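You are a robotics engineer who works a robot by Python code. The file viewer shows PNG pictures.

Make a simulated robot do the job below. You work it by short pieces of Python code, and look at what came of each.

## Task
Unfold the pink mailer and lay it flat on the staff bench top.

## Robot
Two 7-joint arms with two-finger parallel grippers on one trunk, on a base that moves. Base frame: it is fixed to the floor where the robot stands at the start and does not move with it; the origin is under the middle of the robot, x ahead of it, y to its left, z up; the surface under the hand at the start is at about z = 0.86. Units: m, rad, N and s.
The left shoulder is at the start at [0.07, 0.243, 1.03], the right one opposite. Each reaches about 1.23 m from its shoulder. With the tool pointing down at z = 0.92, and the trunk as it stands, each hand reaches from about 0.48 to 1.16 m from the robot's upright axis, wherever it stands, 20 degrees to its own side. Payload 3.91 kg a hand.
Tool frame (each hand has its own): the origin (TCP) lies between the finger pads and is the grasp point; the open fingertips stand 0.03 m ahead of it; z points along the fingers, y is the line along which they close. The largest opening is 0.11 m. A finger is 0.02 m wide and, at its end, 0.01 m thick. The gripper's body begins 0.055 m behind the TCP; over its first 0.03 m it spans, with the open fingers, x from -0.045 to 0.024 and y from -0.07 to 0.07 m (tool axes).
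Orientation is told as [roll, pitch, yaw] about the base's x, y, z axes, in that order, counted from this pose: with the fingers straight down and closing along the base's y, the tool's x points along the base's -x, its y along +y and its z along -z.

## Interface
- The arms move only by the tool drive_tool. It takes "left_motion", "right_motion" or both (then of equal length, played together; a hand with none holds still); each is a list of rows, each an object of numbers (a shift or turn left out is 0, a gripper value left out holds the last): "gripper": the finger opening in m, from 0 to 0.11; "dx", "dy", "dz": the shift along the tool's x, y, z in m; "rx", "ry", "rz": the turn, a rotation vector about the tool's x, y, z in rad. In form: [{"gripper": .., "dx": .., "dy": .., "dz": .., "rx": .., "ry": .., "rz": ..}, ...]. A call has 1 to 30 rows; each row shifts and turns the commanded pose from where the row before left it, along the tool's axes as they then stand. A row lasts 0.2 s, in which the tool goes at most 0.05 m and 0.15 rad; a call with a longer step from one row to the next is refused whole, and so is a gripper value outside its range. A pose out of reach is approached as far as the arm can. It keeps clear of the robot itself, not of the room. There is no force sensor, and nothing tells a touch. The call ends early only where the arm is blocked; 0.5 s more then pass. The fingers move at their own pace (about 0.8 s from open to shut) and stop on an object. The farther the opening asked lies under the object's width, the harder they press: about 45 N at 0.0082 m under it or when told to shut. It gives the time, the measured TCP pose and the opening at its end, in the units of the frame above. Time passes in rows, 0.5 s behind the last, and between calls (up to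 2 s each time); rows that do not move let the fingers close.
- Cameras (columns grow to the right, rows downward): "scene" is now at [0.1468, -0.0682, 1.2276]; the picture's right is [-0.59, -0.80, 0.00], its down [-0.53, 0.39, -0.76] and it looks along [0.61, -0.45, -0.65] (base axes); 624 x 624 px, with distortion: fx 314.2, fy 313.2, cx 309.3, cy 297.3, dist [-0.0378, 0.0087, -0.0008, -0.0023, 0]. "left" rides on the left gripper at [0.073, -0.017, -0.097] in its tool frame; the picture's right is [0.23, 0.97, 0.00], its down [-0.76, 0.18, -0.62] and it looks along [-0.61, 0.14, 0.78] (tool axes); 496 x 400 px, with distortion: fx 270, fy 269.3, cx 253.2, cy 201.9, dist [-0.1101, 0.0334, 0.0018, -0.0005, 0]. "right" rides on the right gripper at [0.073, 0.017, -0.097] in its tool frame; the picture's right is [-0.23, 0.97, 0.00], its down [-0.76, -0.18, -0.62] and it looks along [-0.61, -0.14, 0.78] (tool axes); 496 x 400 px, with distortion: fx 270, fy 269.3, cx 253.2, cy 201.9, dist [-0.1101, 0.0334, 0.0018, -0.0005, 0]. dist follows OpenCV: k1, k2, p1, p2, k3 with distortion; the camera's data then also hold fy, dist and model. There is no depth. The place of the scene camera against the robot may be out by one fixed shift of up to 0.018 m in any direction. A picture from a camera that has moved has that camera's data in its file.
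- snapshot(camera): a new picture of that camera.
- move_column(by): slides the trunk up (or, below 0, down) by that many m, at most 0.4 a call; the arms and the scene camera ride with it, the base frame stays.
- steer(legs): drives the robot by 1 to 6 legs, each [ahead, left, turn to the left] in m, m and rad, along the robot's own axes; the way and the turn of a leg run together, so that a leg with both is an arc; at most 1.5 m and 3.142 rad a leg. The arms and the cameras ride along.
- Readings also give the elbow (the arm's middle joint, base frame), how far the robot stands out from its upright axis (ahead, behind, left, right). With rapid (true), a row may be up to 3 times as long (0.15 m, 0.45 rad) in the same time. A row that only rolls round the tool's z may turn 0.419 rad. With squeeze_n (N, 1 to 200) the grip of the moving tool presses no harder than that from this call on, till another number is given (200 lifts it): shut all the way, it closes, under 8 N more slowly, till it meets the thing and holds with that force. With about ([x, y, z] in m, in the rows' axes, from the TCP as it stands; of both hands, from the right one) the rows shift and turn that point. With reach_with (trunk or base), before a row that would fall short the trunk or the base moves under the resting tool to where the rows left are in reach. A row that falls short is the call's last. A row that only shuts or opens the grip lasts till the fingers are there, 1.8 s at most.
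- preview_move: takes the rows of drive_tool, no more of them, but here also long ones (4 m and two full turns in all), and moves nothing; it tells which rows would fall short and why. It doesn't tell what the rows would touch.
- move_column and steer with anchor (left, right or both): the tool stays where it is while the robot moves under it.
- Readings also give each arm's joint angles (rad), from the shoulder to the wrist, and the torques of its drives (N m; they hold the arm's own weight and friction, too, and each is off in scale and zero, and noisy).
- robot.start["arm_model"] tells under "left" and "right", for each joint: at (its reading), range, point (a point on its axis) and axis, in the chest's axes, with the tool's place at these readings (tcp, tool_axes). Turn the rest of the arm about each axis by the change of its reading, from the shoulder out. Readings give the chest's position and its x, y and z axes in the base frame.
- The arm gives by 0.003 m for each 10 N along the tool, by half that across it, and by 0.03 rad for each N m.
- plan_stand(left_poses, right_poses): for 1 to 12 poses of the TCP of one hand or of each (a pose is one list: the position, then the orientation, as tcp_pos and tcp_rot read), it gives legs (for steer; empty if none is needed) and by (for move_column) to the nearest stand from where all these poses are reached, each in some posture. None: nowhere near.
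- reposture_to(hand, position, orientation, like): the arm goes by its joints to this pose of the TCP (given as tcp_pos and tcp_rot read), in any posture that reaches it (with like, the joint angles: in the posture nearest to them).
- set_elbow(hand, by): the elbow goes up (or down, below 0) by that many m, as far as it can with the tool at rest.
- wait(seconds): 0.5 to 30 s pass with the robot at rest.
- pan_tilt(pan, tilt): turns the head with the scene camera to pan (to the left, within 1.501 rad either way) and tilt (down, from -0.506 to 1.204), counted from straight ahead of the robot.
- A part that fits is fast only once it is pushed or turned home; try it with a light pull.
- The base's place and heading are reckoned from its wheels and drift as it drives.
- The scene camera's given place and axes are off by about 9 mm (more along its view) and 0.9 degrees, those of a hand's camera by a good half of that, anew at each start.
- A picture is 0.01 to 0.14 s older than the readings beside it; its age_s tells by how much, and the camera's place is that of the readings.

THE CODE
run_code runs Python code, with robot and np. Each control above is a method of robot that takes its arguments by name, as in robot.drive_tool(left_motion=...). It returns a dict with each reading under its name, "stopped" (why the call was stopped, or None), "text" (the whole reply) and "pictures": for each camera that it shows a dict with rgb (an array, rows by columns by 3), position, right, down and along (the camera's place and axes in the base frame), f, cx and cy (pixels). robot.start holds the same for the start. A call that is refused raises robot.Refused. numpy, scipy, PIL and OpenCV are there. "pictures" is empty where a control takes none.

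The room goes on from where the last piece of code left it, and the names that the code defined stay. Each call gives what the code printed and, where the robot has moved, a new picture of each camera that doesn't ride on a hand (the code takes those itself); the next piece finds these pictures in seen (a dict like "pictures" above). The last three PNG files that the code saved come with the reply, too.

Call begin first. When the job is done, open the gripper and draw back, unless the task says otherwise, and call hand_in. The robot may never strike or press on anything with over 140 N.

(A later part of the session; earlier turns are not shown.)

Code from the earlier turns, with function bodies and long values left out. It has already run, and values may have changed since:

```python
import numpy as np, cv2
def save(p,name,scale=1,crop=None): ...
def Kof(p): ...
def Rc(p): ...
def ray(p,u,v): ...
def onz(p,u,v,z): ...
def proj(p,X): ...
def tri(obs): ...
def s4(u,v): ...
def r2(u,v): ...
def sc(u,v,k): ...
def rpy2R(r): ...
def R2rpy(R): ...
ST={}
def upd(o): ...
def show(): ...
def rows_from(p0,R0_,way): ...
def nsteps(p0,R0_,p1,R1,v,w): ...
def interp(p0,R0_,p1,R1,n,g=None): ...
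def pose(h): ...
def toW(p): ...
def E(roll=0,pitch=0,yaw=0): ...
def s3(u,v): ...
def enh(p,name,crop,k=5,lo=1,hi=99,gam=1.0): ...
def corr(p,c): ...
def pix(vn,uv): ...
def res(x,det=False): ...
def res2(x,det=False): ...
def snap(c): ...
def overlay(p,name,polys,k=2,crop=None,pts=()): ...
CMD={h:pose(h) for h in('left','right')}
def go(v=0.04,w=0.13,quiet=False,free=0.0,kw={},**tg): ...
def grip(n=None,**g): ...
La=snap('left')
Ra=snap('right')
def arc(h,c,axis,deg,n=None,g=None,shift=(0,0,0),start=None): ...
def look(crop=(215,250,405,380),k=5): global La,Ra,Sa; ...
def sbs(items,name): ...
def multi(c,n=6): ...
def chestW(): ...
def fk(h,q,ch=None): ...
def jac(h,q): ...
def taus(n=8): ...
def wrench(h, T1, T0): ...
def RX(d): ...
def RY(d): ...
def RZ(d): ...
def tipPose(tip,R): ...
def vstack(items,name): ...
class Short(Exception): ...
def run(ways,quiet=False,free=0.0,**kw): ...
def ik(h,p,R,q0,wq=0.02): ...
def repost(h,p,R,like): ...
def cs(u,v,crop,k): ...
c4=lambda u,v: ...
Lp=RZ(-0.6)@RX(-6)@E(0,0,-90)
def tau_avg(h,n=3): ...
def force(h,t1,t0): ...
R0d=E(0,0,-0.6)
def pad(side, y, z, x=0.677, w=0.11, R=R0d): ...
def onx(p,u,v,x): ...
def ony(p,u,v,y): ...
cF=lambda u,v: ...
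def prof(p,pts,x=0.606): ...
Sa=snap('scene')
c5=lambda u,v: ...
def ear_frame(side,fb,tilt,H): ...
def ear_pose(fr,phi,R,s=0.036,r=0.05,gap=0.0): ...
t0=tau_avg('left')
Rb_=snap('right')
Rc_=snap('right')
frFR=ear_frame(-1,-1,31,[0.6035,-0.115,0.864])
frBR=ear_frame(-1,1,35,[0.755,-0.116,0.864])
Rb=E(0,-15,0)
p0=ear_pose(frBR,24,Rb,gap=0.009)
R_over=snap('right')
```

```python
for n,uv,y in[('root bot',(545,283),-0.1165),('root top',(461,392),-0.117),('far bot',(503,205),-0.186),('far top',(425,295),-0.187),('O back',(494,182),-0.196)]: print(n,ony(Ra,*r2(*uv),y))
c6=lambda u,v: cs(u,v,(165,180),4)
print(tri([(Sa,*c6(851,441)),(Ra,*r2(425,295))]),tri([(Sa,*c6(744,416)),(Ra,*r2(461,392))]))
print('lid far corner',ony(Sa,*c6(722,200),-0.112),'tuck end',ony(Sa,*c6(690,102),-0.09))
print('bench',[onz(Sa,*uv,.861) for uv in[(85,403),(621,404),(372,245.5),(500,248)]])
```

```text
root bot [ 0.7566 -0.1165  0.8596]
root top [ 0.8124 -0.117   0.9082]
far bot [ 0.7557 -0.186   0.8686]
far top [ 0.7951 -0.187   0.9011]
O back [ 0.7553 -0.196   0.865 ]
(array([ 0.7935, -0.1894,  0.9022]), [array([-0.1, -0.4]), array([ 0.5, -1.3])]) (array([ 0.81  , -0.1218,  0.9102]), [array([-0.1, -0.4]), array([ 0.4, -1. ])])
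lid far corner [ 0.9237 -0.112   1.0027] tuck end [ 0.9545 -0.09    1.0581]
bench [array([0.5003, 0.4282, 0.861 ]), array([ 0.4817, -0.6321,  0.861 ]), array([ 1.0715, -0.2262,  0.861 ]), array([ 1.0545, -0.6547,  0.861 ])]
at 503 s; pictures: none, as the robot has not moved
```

```python
def wall_pose(fb,Hx,y,tilt,R,s=0.052,gap=0.0):
    t=np.radians(tilt); u=np.array([fb*np.sin(t),0,np.cos(t)]); n=np.array([-fb*np.cos(t),0,np.sin(t)])
    off=0.009*abs(R[:,0]@n)+0.009*abs(R[:,1]@n)+0.0013+gap
    return tipPose(np.array([Hx,y,0.8625])+u*s+n*off,R)
Rw=E(0,0,20)
p0=wall_pose(1,0.756,-0.098,49,Rw,gap=0.01)
go(right=(p0[0]+[-0.01,-0.03,0.05],Rw,0.0),free=0.3)
grip(200,right=0.0)
go(v=0.02,right=p0,free=0.3); t0=tau_avg('right',2)
run({'right':[wall_pose(1,0.756,-0.098,t,Rw) for t in np.linspace(49,90,14)]})
go(right=wall_pose(1,0.756,-0.098,90,Rw,gap=-0.004)); print(force('right',tau_avg('right'),t0))
upd(robot.wait(seconds=8))
Sflat=snap('scene')
go(v=0.015,right=(CMD['right'][0]+[-0.01,0,0.07],None))
go(right=([0.85,-0.27,0.96],RX(40)@E(0,0,90),0.11),free=0.3)
look((165,200,455,410),4); save(Sflat,'a.png',4,(165,200,455,410)); save(Ra,'b.png',2)
```

```text
r t 505.7 at [ 0.7713 -0.128   0.9913] err [-1.5 -0.   0.4] rot [-0.004  0.001  0.004] w 0.0 q [ 1.43  0.69 -1.46  1.81  1.46 -1.61  0.76] tau [39.6  4.5 13.8  0.7  0.  -0.  -0.1]
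r t 506.0 at [ 0.7716 -0.1279  0.9914] err [-0.8  0.1  0.4] rot [-0.003  0.     0.003] w 0.0 q [ 1.43  0.69 -1.46  1.81  1.46 -1.61  0.76] tau [38.6  4.3 13.8  0.6 -0.2 -0.1 -0.2]
r t 507.6 at [ 0.7831 -0.0987  0.9399] err [ 0.2 -0.7 -1. ] rot [-0.004  0.001  0.004] w 0.0 q [ 1.38  0.63 -1.49  1.76  1.4  -1.57  0.77] tau [39.6  4.1 13.7  1.9 -0.  -0.2 -0.2]
r t 511.2 at [ 0.8096 -0.0976  0.8953] err [1.6 0.4 1.5] rot [ 0.005 -0.    -0.006] w 0.0 q [ 1.35  0.61 -1.52  1.67  1.38 -1.51  0.73] tau [41.1  3.3 13.6  2.3 -0.1 -0.1 -0.1]
r t 511.7 at [ 0.8093 -0.0991  0.8921] err [ 1.3 -1.1  2.3] rot [ 0.006 -0.002 -0.006] w 0.0 q [ 1.35  0.61 -1.52  1.67  1.37 -1.5   0.73] tau [37.4  4.2 11.6  1.9  0.2 -0.4 -0.1]
[-1.2917 -0.1167 -2.9051]
r t 522.1 at [ 0.7992 -0.0968  0.9605] err [1.2 1.2 0.7] rot [ 0.005  0.002 -0.006] w 0.0 q [ 1.4   0.62 -1.48  1.72  1.43 -1.57  0.75] tau [41.   3.  14.   2.1 -0.  -0.2 -0. ]
r t 525.2 at [ 0.8485 -0.2697  0.9601] err [-1.5  0.3  0.1] rot [ 0.006 -0.003 -0.   ] w 0.1101 q [ 1.17  0.91 -1.2   1.57  1.92 -1.22 -1.06] tau [36.4 15.  13.5  2.9  0.3  0.2 -0.1]
at 525 s; pictures: scene, c.png, a.png, b.png
```

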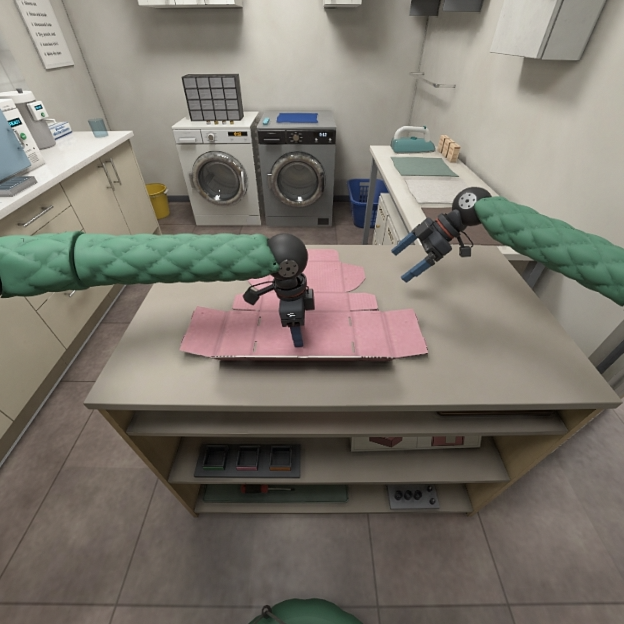

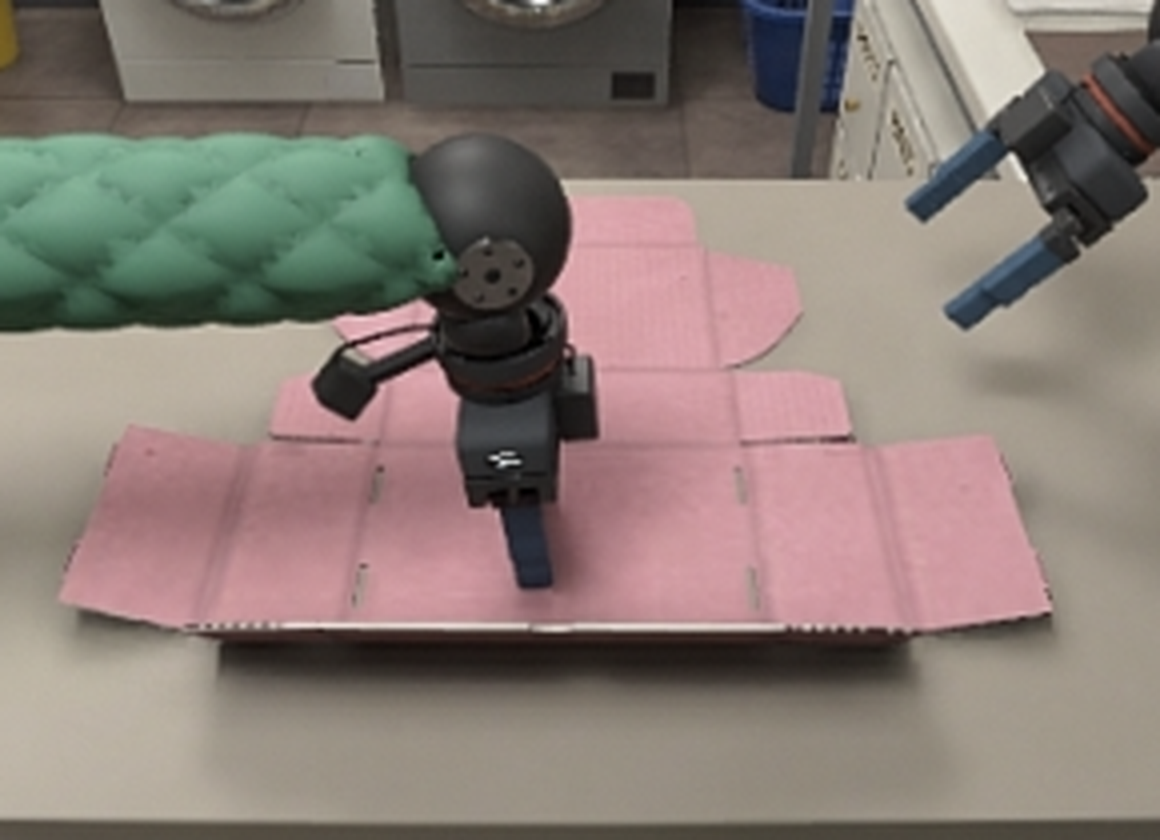

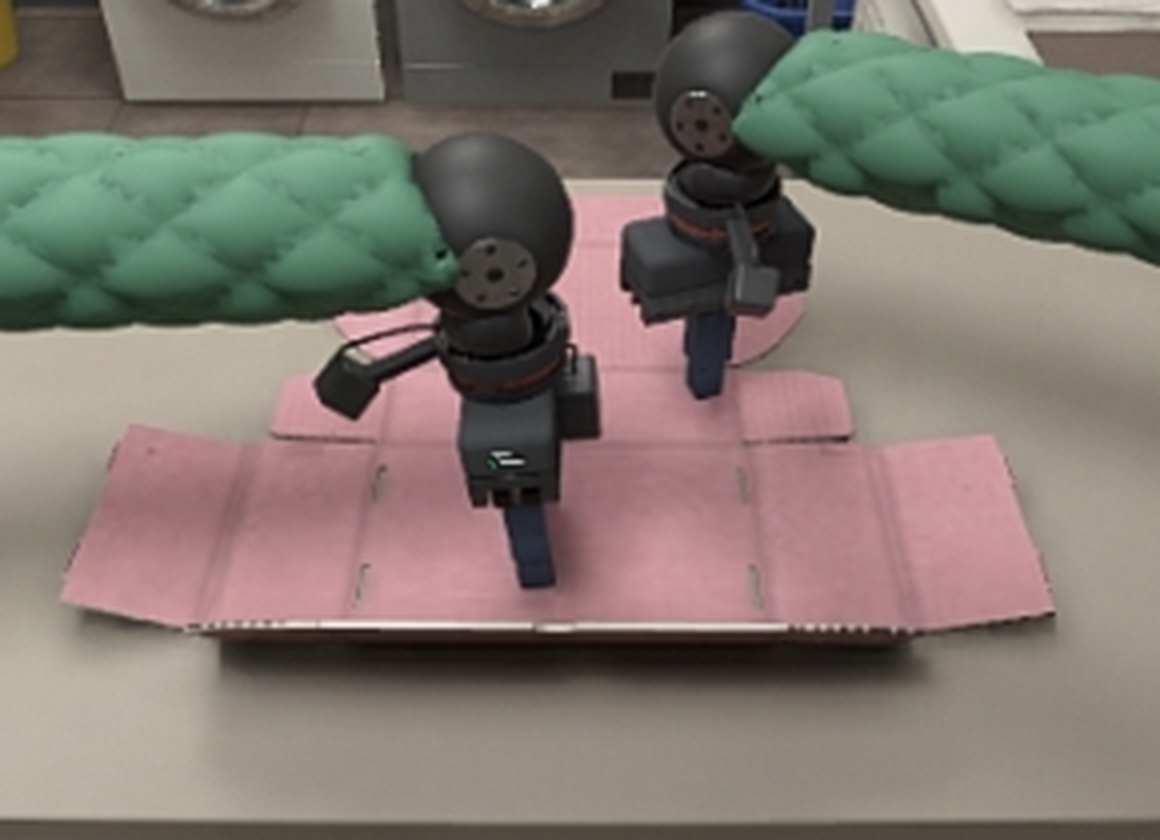

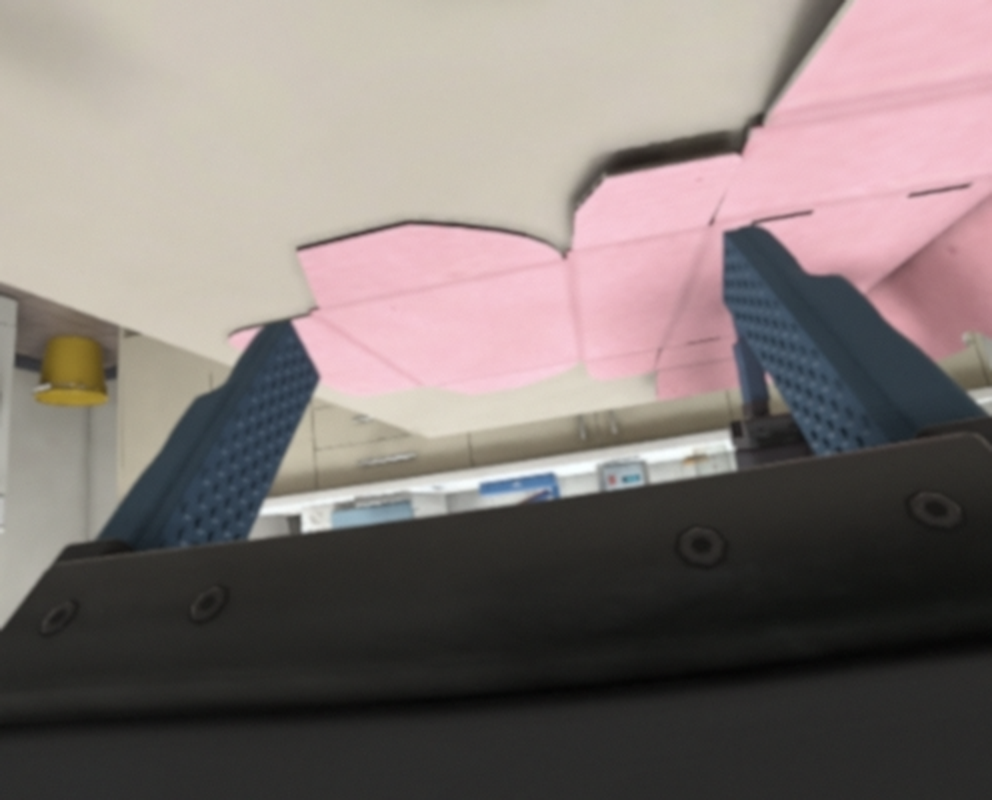

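```python
Rw=E(0,0,80)
p0=wall_pose(-1,0.6035,-0.098,33,Rw,gap=0.012)
go(right=([0.7,-0.2,1.02],Rw,0.0),free=0.3)
go(right=(p0[0]+[0.0,-0.01,0.06],Rw,0.0),free=0.3)
go(v=0.02,right=p0,free=0.3); t0=tau_avg('right',2)
run({'right':[wall_pose(-1,0.6035,-0.098,t,Rw) for t in np.linspace(33,90,16)]})
t0=tau_avg('right',2)
go(right=wall_pose(-1,0.6035,-0.098,90,Rw,gap=-0.006)); print(force('right',tau_avg('right'),t0))
upd(robot.wait(seconds=8))
Sflat=snap('scene')
go(v=0.015,right=(CMD['right'][0]+[0.01,0,0.07],None))
go(right=([0.60,-0.27,0.97],RX(40)@E(0,0,90),0.11),free=0.3)
look((165,200,455,410),4); save(Sflat,'a.png',4,(165,200,455,410)); save(Ra,'b.png',2)
```

```text
r t 526.9 at [ 0.7011 -0.2001  1.0192] err [ 1.1 -0.1 -0.8] rot [ 0.002 -0.006 -0.002] w 0.0002 q [ 1.44  0.88 -1.43  2.02  1.49 -1.63 -0.26] tau [34.5  4.3 13.   0.9 -0.2 -0.1 -0.2]
r t 528.2 at [ 0.5951 -0.107   1.0074] err [ 1.4  1.  -0.7] rot [-0.     0.    -0.003] w 0.0002 q [ 1.4   0.78 -1.45  2.22  1.47 -1.65  0.04] tau [32.6  4.7 11.9  0.6 -0.1 -0.1 -0.2]
r t 530.2 at [ 0.5942 -0.0993  0.9482] err [ 0.5 -1.3  0.1] rot [ 0.    -0.    -0.003] w 0.0002 q [ 1.33  0.76 -1.49  2.2   1.37 -1.6   0.04] tau [32.7  5.7 12.   3.  -0.1 -0.1 -0.1]
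r t 534.8 at [ 0.5496 -0.0983  0.8955] err [-1.9 -0.3  1.7] rot [ 0.     0.    -0.001] w 0.0002 q [ 1.26  0.77 -1.56  2.26  1.26 -1.56  0.1 ] tau [30.4  5.8 10.5  3.4 -0.2  0.1  0. ]
r t 535.8 at [ 0.5508 -0.0981  0.8927] err [-0.7 -0.1  4.9] rot [-0.    -0.001 -0.001] w 0.0002 q [ 1.26  0.77 -1.56  2.26  1.26 -1.56  0.1 ] tau [24.8  5.6  7.   1.8 -0.1  0.5 -0.1]
[  1.3587   1.395  -10.6564]
r t 546.3 at [ 0.5599 -0.0993  0.9597] err [-1.6 -1.3  1.9] rot [ 0.     0.    -0.001] w 0.0002 q [ 1.34  0.77 -1.5   2.27  1.38 -1.61  0.1 ] tau [32.1  5.6 11.3  2.6 -0.1 -0.2 -0. ]
r t 547.9 at [ 0.6005 -0.2721  0.9702] err [ 0.5 -2.1  0.2] rot [ 0.002 -0.001  0.002] w 0.1101 q [ 1.09  1.28 -1.27  2.17  1.88 -1.   -0.87] tau [22.5 20.5 11.9  2.6  0.2  0.2 -0.1]
at 548 s; pictures: scene, c.png, a.png, b.png
```

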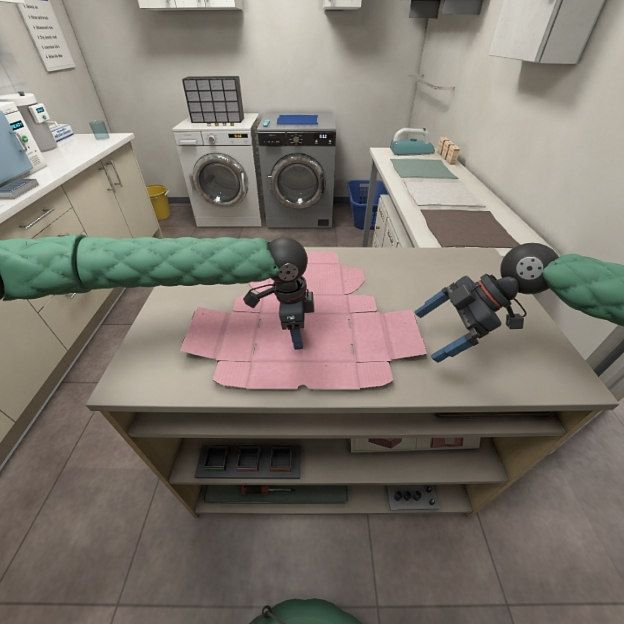

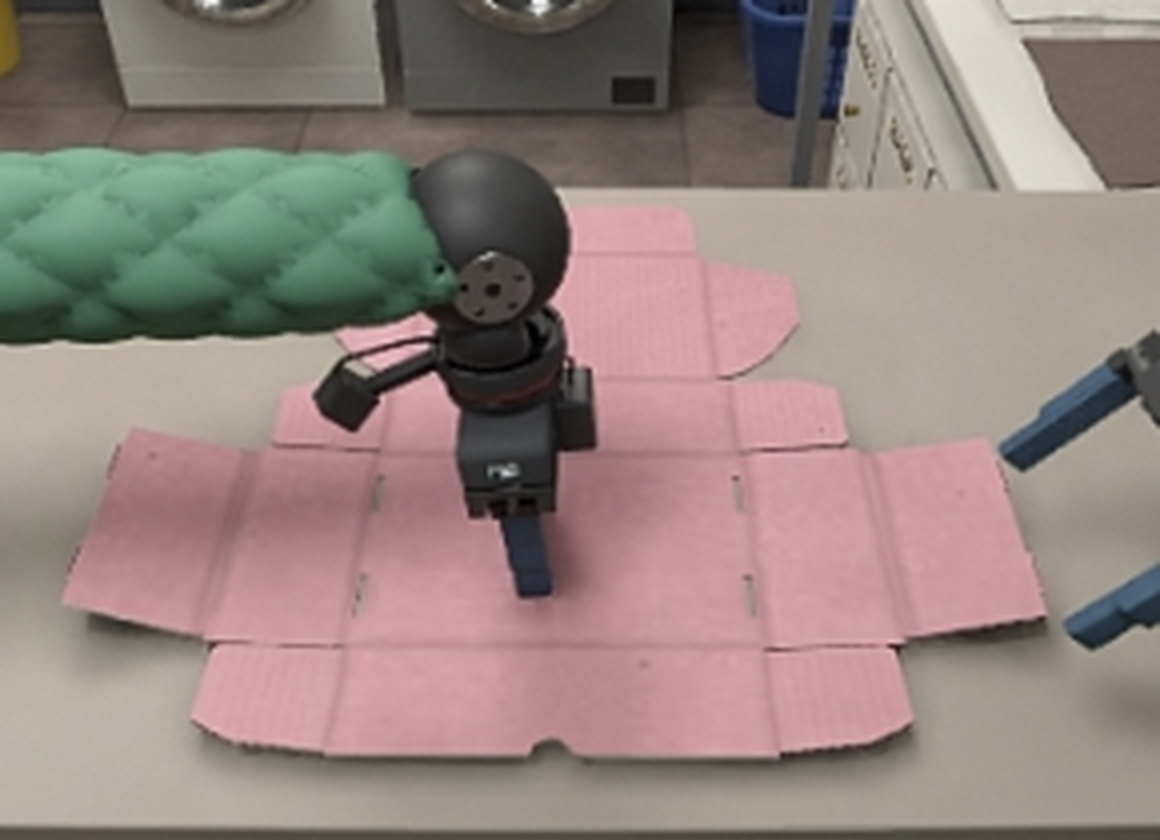

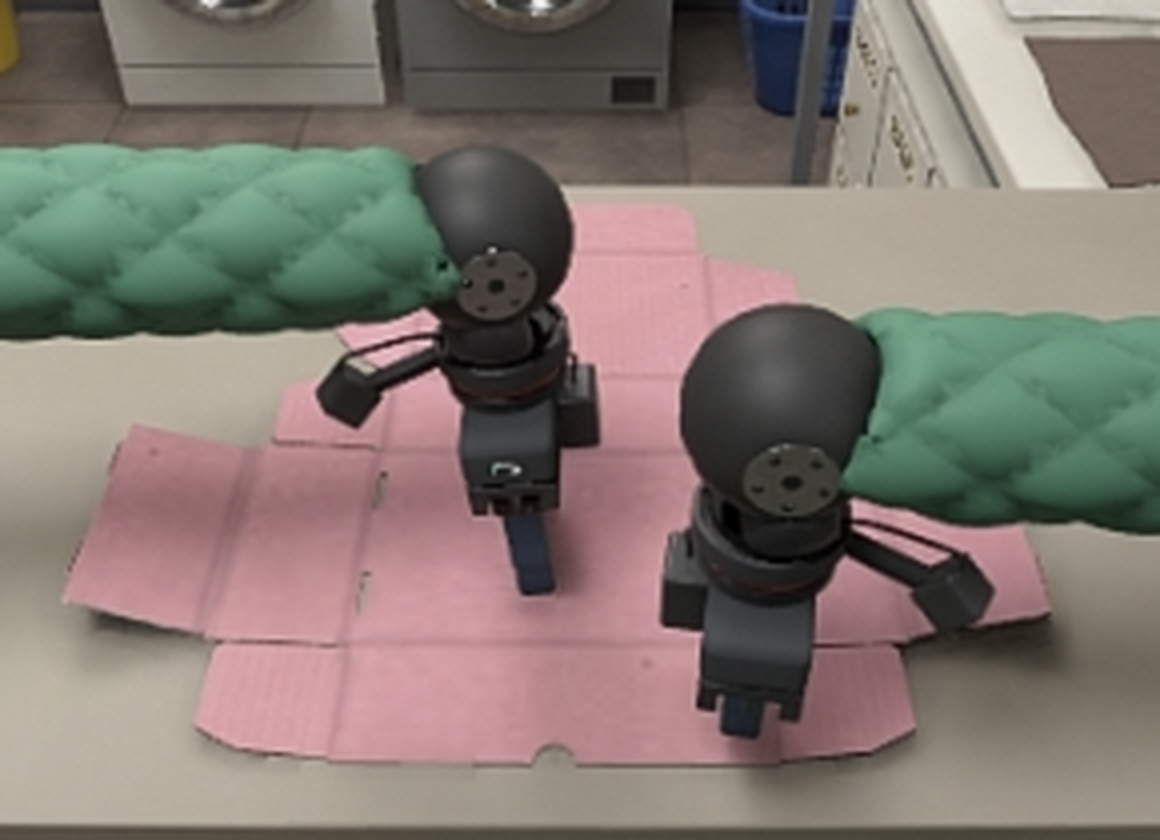

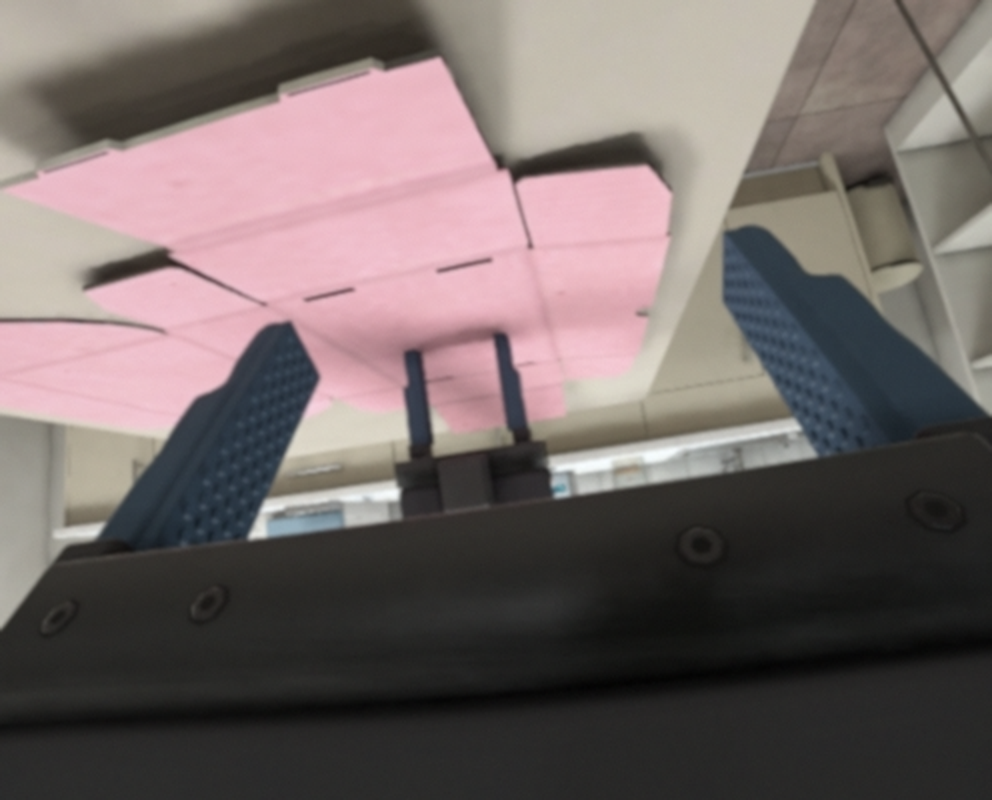

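```python
YA={-1:-0.1190,1:0.1160}
def U(side,a): a=np.radians(a); return np.array([0,side*np.cos(a),np.sin(a)])
def fork(side,t1,t2,e,w=None,x=0.678,beta=None):
    tip=np.array([x,YA[side],0.8625])+0.0755*U(side,t1)+0.006*U(side,(t1+t2)/2)+(0.072-e)*U(side,t2)
    R=RZ(-0.6)@RX(-side*(90-(t2 if beta is None else beta)))@E()
    return (*tipPose(tip,R),w)
q=ST['right_joint angles']
for a in[(8,38,0.015),(30,38,0.04),(48,28,0.04),(48,20,0.04)]:
    P,R,_=fork(-1,*a); q,e1,e2=ik('right',P,R,q); J=fk('right',q)[2]; print(P,np.round(q,2),round(e1,4),'elbow',J[3],'wrist',J[5])
Rf=RZ(-0.6)@RX(52)@E()
tip=np.array([0.678,-0.259,0.8825])
go(right=([0.678,-0.33,0.99],Rf,0.028),free=0.3)
go(v=0.02,right=tipPose(tip+0.035*U(-1,30),Rf),free=0.3)
look((165,200,495,410),3.5); save(Ra,'b.png',2)
```

```text
[ 0.6778 -0.2678  0.9289] [ 1.13  1.18 -1.41  1.92  2.17 -0.87  0.38] 0.0 elbow [ 0.2943 -0.7272  1.1403] wrist [ 0.6762 -0.4176  1.0459]
[ 0.6778 -0.2382  0.9418] [ 1.16  1.15 -1.42  1.95  2.13 -0.85  0.46] 0.0 elbow [ 0.3101 -0.7196  1.1399] wrist [ 0.6762 -0.388   1.0588]
[ 0.6777 -0.229   0.9514] [ 1.07  1.15 -1.34  1.93  2.32 -0.81  0.29] 0.0 elbow [ 0.3017 -0.7194  1.1208] wrist [ 0.676  -0.3968  1.0406]
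[ 0.6777 -0.2328  0.9432] [ 0.96  1.14 -1.26  1.9   2.5  -0.81  0.12] 0.0 elbow [ 0.291  -0.7185  1.0984] wrist [ 0.6759 -0.4113  1.0081]
r t 551.1 at [ 0.6786 -0.329   0.9886] err [ 0.6  1.  -1.4] rot [ 0.     0.006 -0.002] w 0.0283 q [ 1.18  1.28 -1.35  1.94  2.24 -0.99  0.36] tau [24.9 19.  13.6  2.4  0.4  0.2 -0.1]
r t 552.8 at [ 0.6781 -0.3106  0.9164] err [ 0.3  2.3 -2.1] rot [0.    0.004 0.   ] w 0.0283 q [ 1.12  1.23 -1.4   1.91  2.22 -0.91  0.3 ] tau [25.4 19.6 13.3  2.4  0.4  0.1 -0. ]
at 553 s; pictures: scene, a.png, c.png, b.png
```

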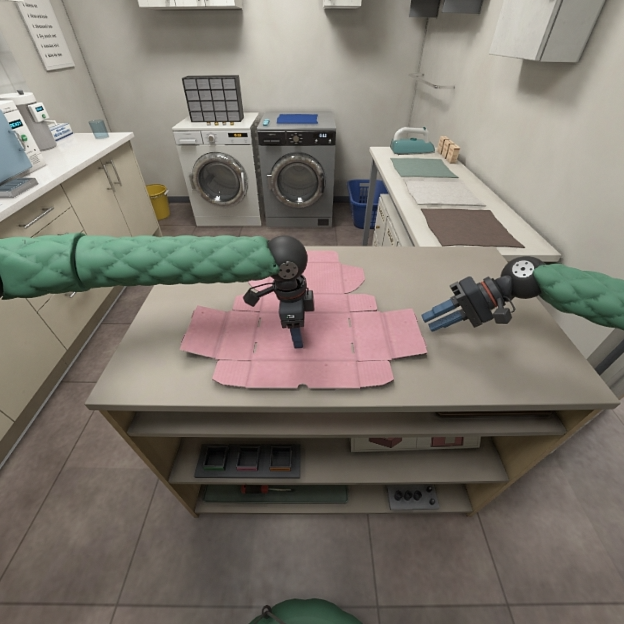

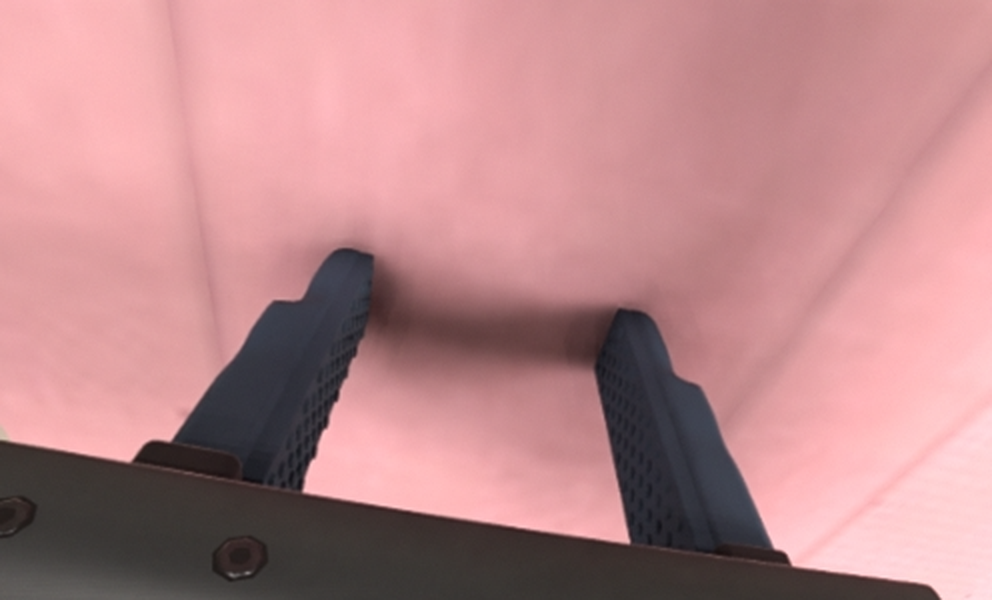

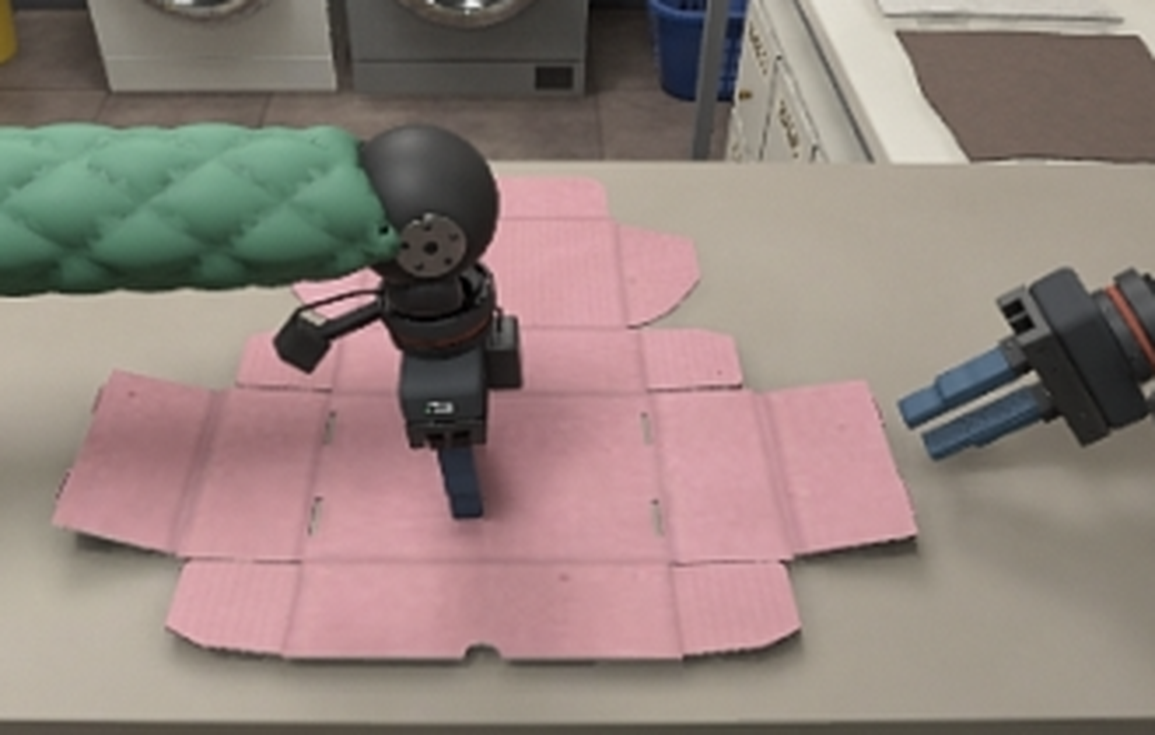

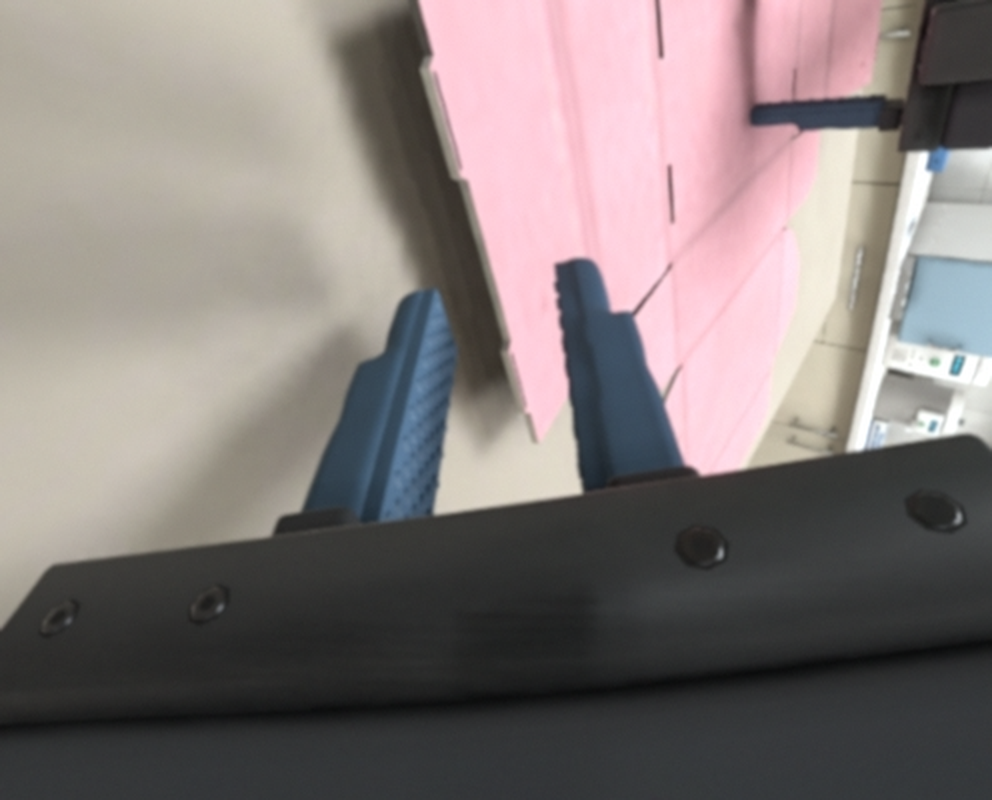

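```python
go(v=0.012,right=tipPose([0.678,-0.259,0.8845],Rf))
way=[fork(-1,t1,t2,e,None,beta=38) for t1,t2,e in zip(np.linspace(6,34,9),np.linspace(24,38,9),np.linspace(0.015,0.04,9))]
run({'right':way})
grip(200,right=0.0058)
look((165,200,495,410),3.5); save(Ra,'b.png',2)
```

```text
r t 553.9 at [ 0.6779 -0.2831  0.9049] err [ 0.1 -0.4  1.9] rot [-0.001 -0.003 -0.001] w 0.0283 q [ 1.1   1.2  -1.41  1.92  2.17 -0.86  0.34] tau [26.7 19.1 13.6  2.5  0.5  0.   0. ]
r t 556.1 at [ 0.6784 -0.2356  0.9479] err [ 0.6 -0.3  1.5] rot [-0.001 -0.003 -0.001] w 0.0284 q [ 1.16  1.16 -1.39  1.98  2.11 -0.86  0.49] tau [27.2 17.5 13.4  3.4  0.3  0.3 -0. ]
r t 557.5 at [ 0.6785 -0.236   0.9484] err [ 0.7 -0.7  2. ] rot [-0.002 -0.002 -0.001] w 0.0055 q [ 1.18  1.16 -1.41  1.98  2.11 -0.85  0.49] tau [26.  13.8 12.7  3.5  0.4  0.3 -0.1]
at 558 s; pictures: scene, a.png, c.png, b.png
```

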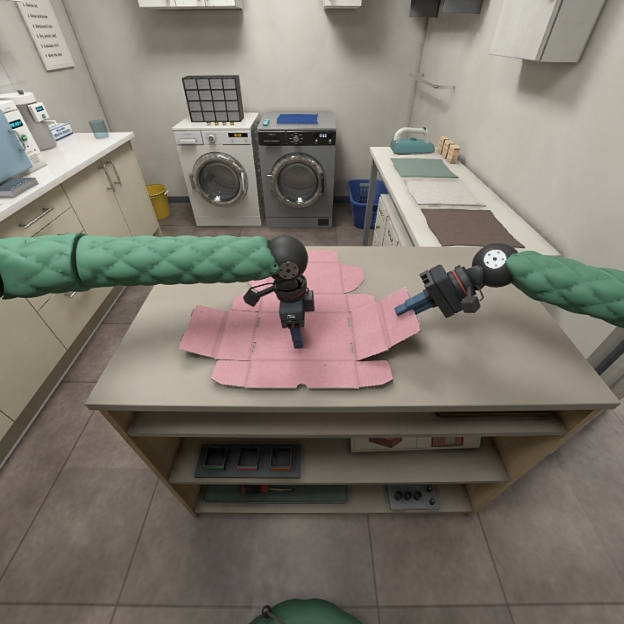

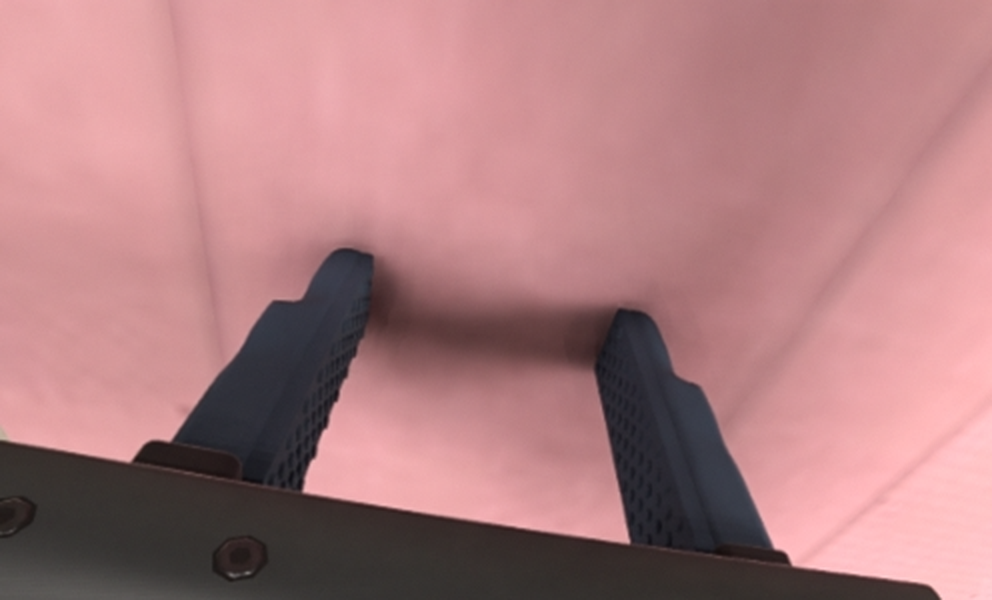

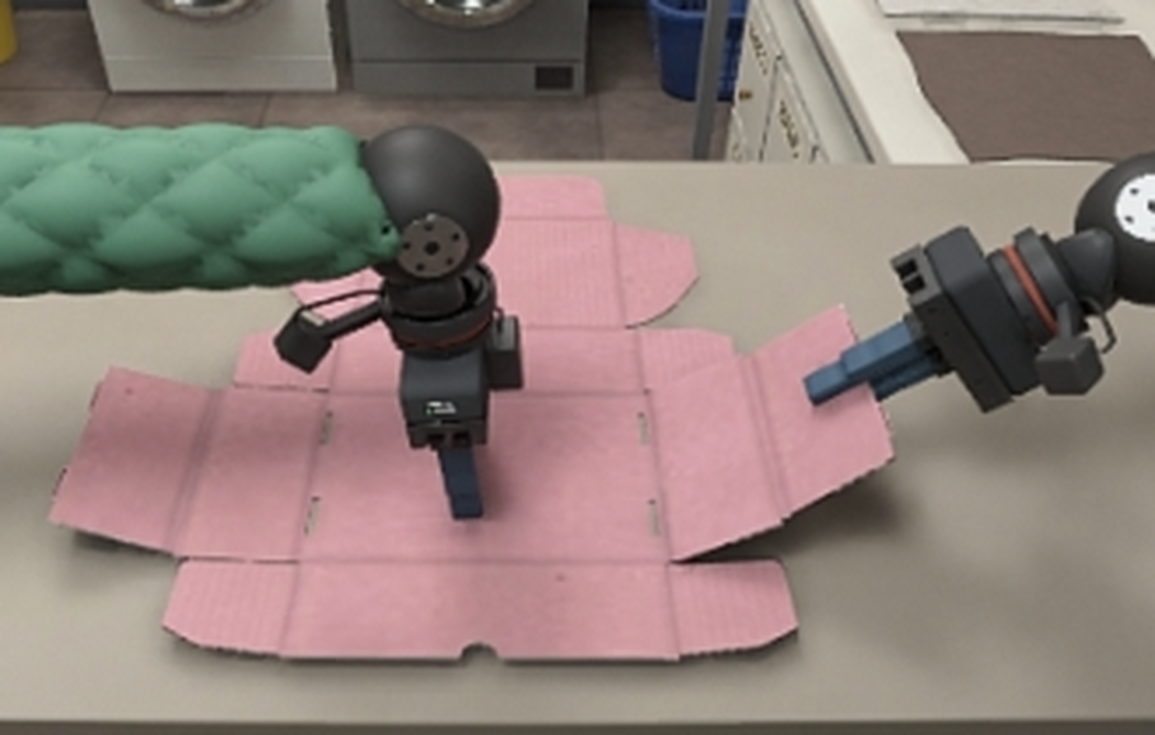

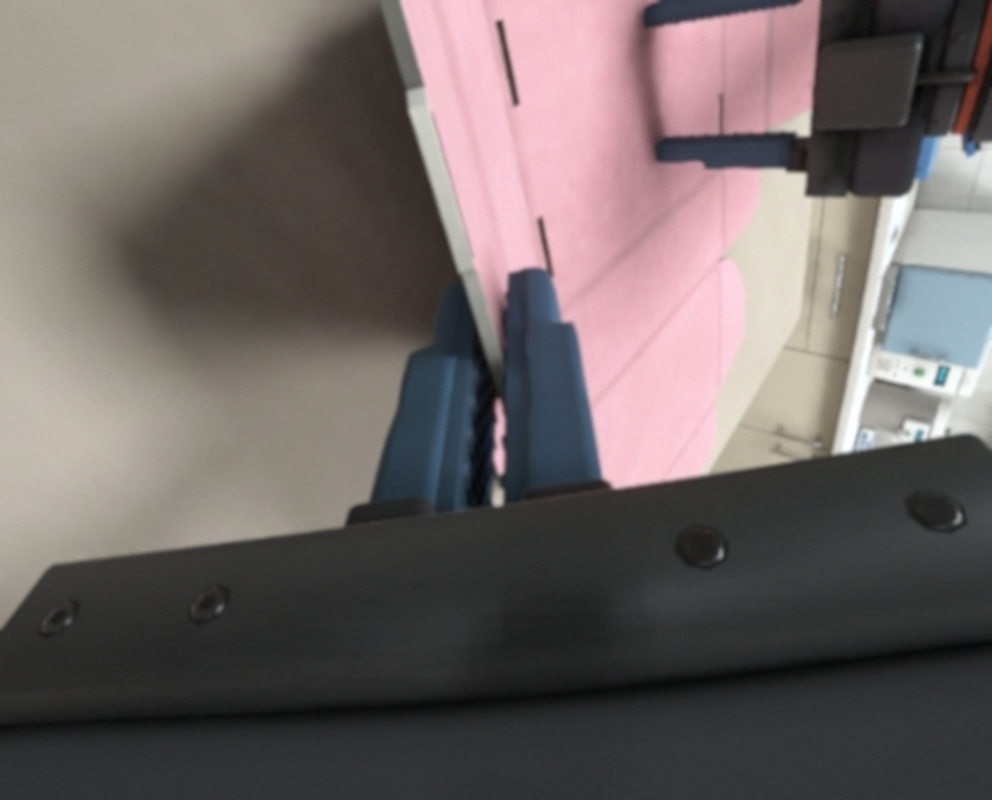

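```python
way=[fork(-1,t1,t2,0.04) for t1,t2 in zip(np.linspace(35,46,8),np.linspace(37,24,8))]
run({'right':way}); upd(robot.wait(seconds=4))
Sa=multi('scene',4); save(Sa,'c.png',8,(335,265,455,385)); Ra=snap('right'); save(Ra,'b.png',2)
```

```text
r t 559.5 at [ 0.6772 -0.2341  0.9461] err [-0.5 -1.1  0.6] rot [ 0.002 -0.003 -0.001] w 0.0055 q [ 1.02  1.16 -1.29  1.94  2.4  -0.8   0.21] tau [25.8 19.3 12.6  4.6  0.7  0.2 -0.1]
at 564 s; pictures: scene, c.png, b.png
```

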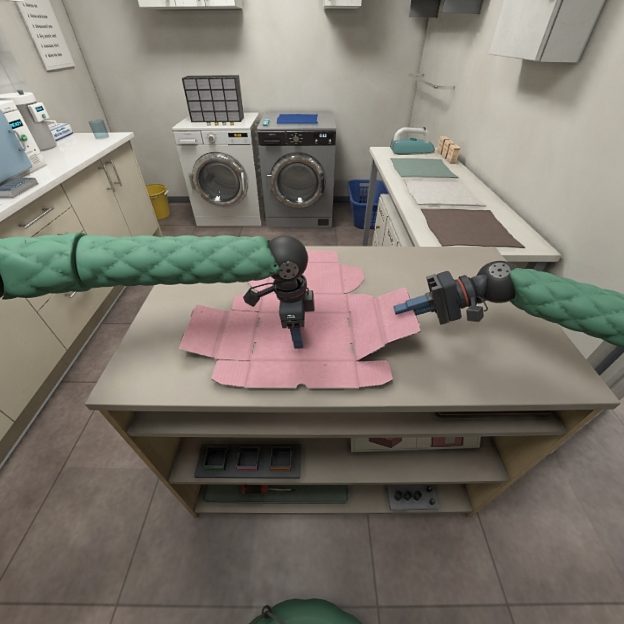

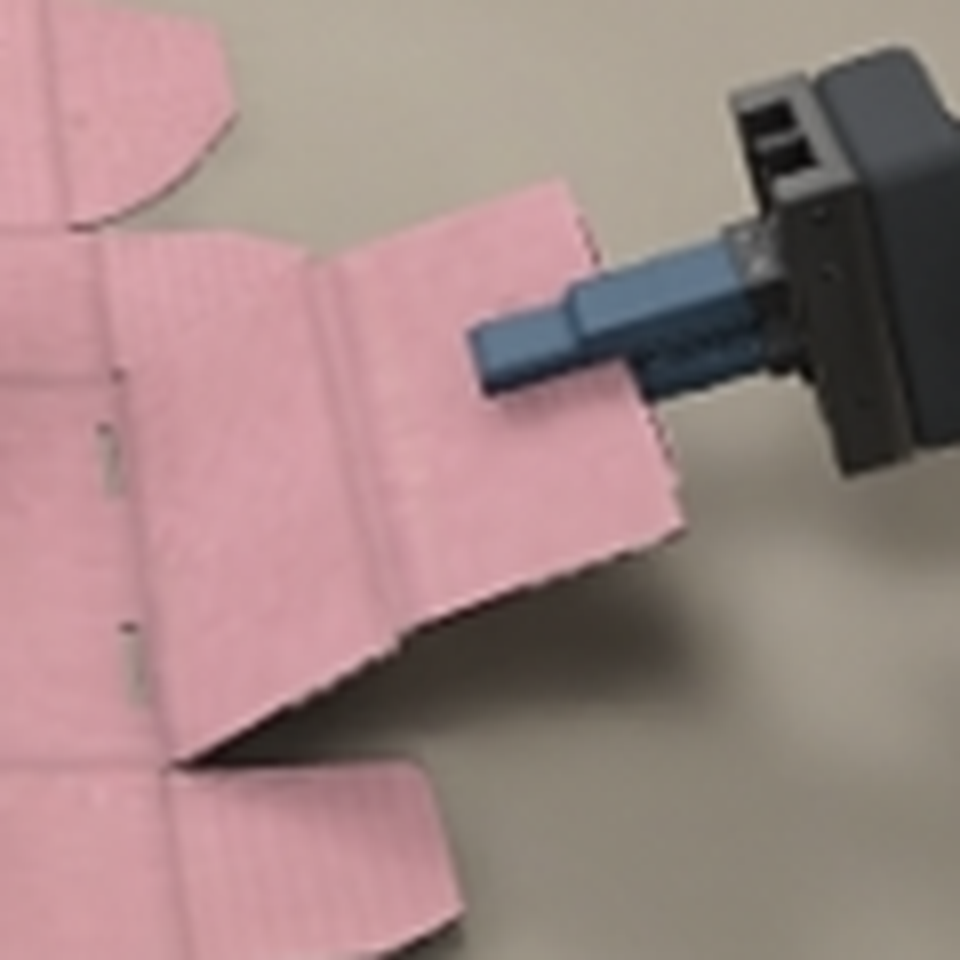

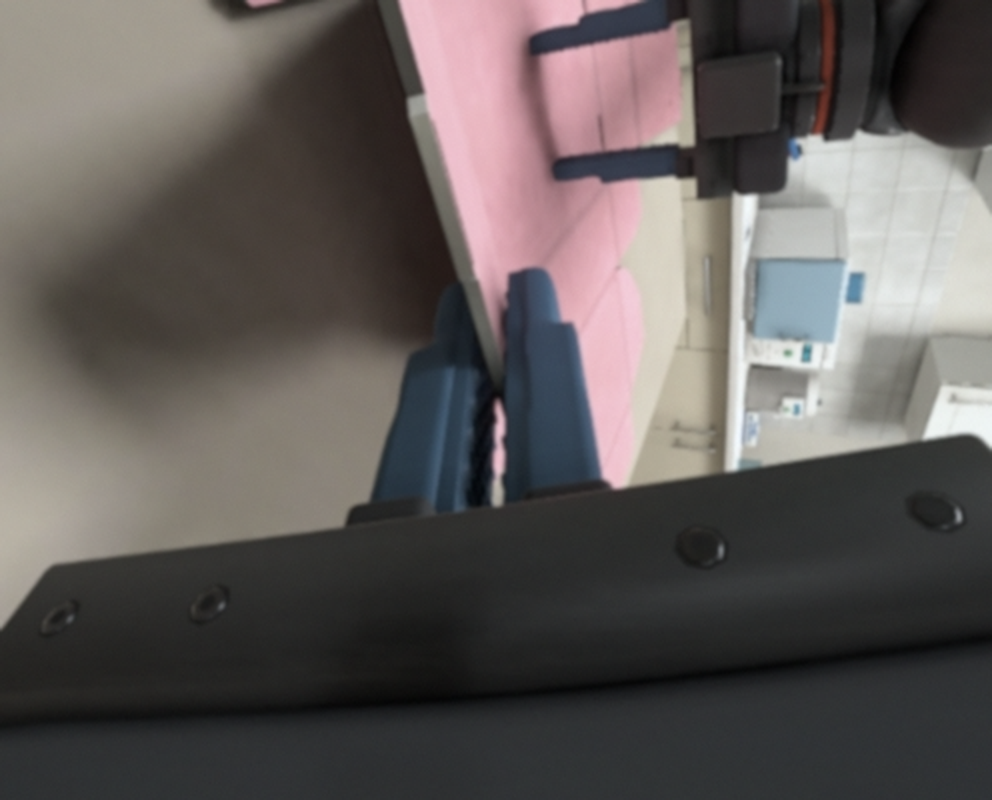

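```python
def prof2(p,pts,crop,k):
    P=np.array([onx(p,*cs(*uv,crop,k),x) for uv,x in zip(pts,(0.6015,0.6005,0.605,0.604))]); print(P)
    ang=lambda a,b: round(float(np.degrees(np.arctan2(b[2]-a[2],abs(b[1]-a[1])))),1)
    print('O',ang(P[0],P[1]),'I',ang(P[2],P[3]))
prof2(Sa,[(170,767),(400,645),(410,628),(686,526)],(335,265),8)
way=[fork(-1,t1,t2,0.04) for t1,t2 in zip(np.linspace(44,30,6),np.linspace(25,30,6))]
run({'right':way})
grip(200,right=0.035)
p,R=CMD['right']
go(v=0.015,right=(p-R[:,2]*0.06,R))
upd(robot.wait(seconds=2))
Sa=multi('scene',4); save(Sa,'c.png',8,(335,265,455,385))
```

```text
[[ 0.6015 -0.1155  0.8618]
 [ 0.6005 -0.1707  0.9137]
 [ 0.605  -0.1739  0.9152]
 [ 0.604  -0.2377  0.9545]]
O 43.3 I 31.6
r t 565.0 at [ 0.6768 -0.2435  0.9365] err [-0.9 -0.2  2.2] rot [ 0.004 -0.005 -0.001] w 0.0051 q [ 1.06  1.17 -1.34  1.95  2.29 -0.82  0.3 ] tau [26.  21.8 13.4  3.8  0.6  0.  -0.1]
r t 565.8 at [ 0.6767 -0.2435  0.937 ] err [-1.  -0.2  2.7] rot [ 0.005 -0.005 -0.001] w 0.0351 q [ 1.06  1.17 -1.34  1.95  2.29 -0.82  0.3 ] tau [26.  20.5 13.4  3.   0.6  0.2 -0.2]
r t 567.2 at [ 0.676  -0.2957  0.9669] err [-1.2 -0.5  2.6] rot [ 0.005 -0.005 -0.001] w 0.0351 q [ 1.08  1.25 -1.31  1.93  2.36 -0.9   0.25] tau [24.2 21.3 13.   2.6  0.4  0.  -0.1]
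at 569 s; pictures: scene, c.png
```

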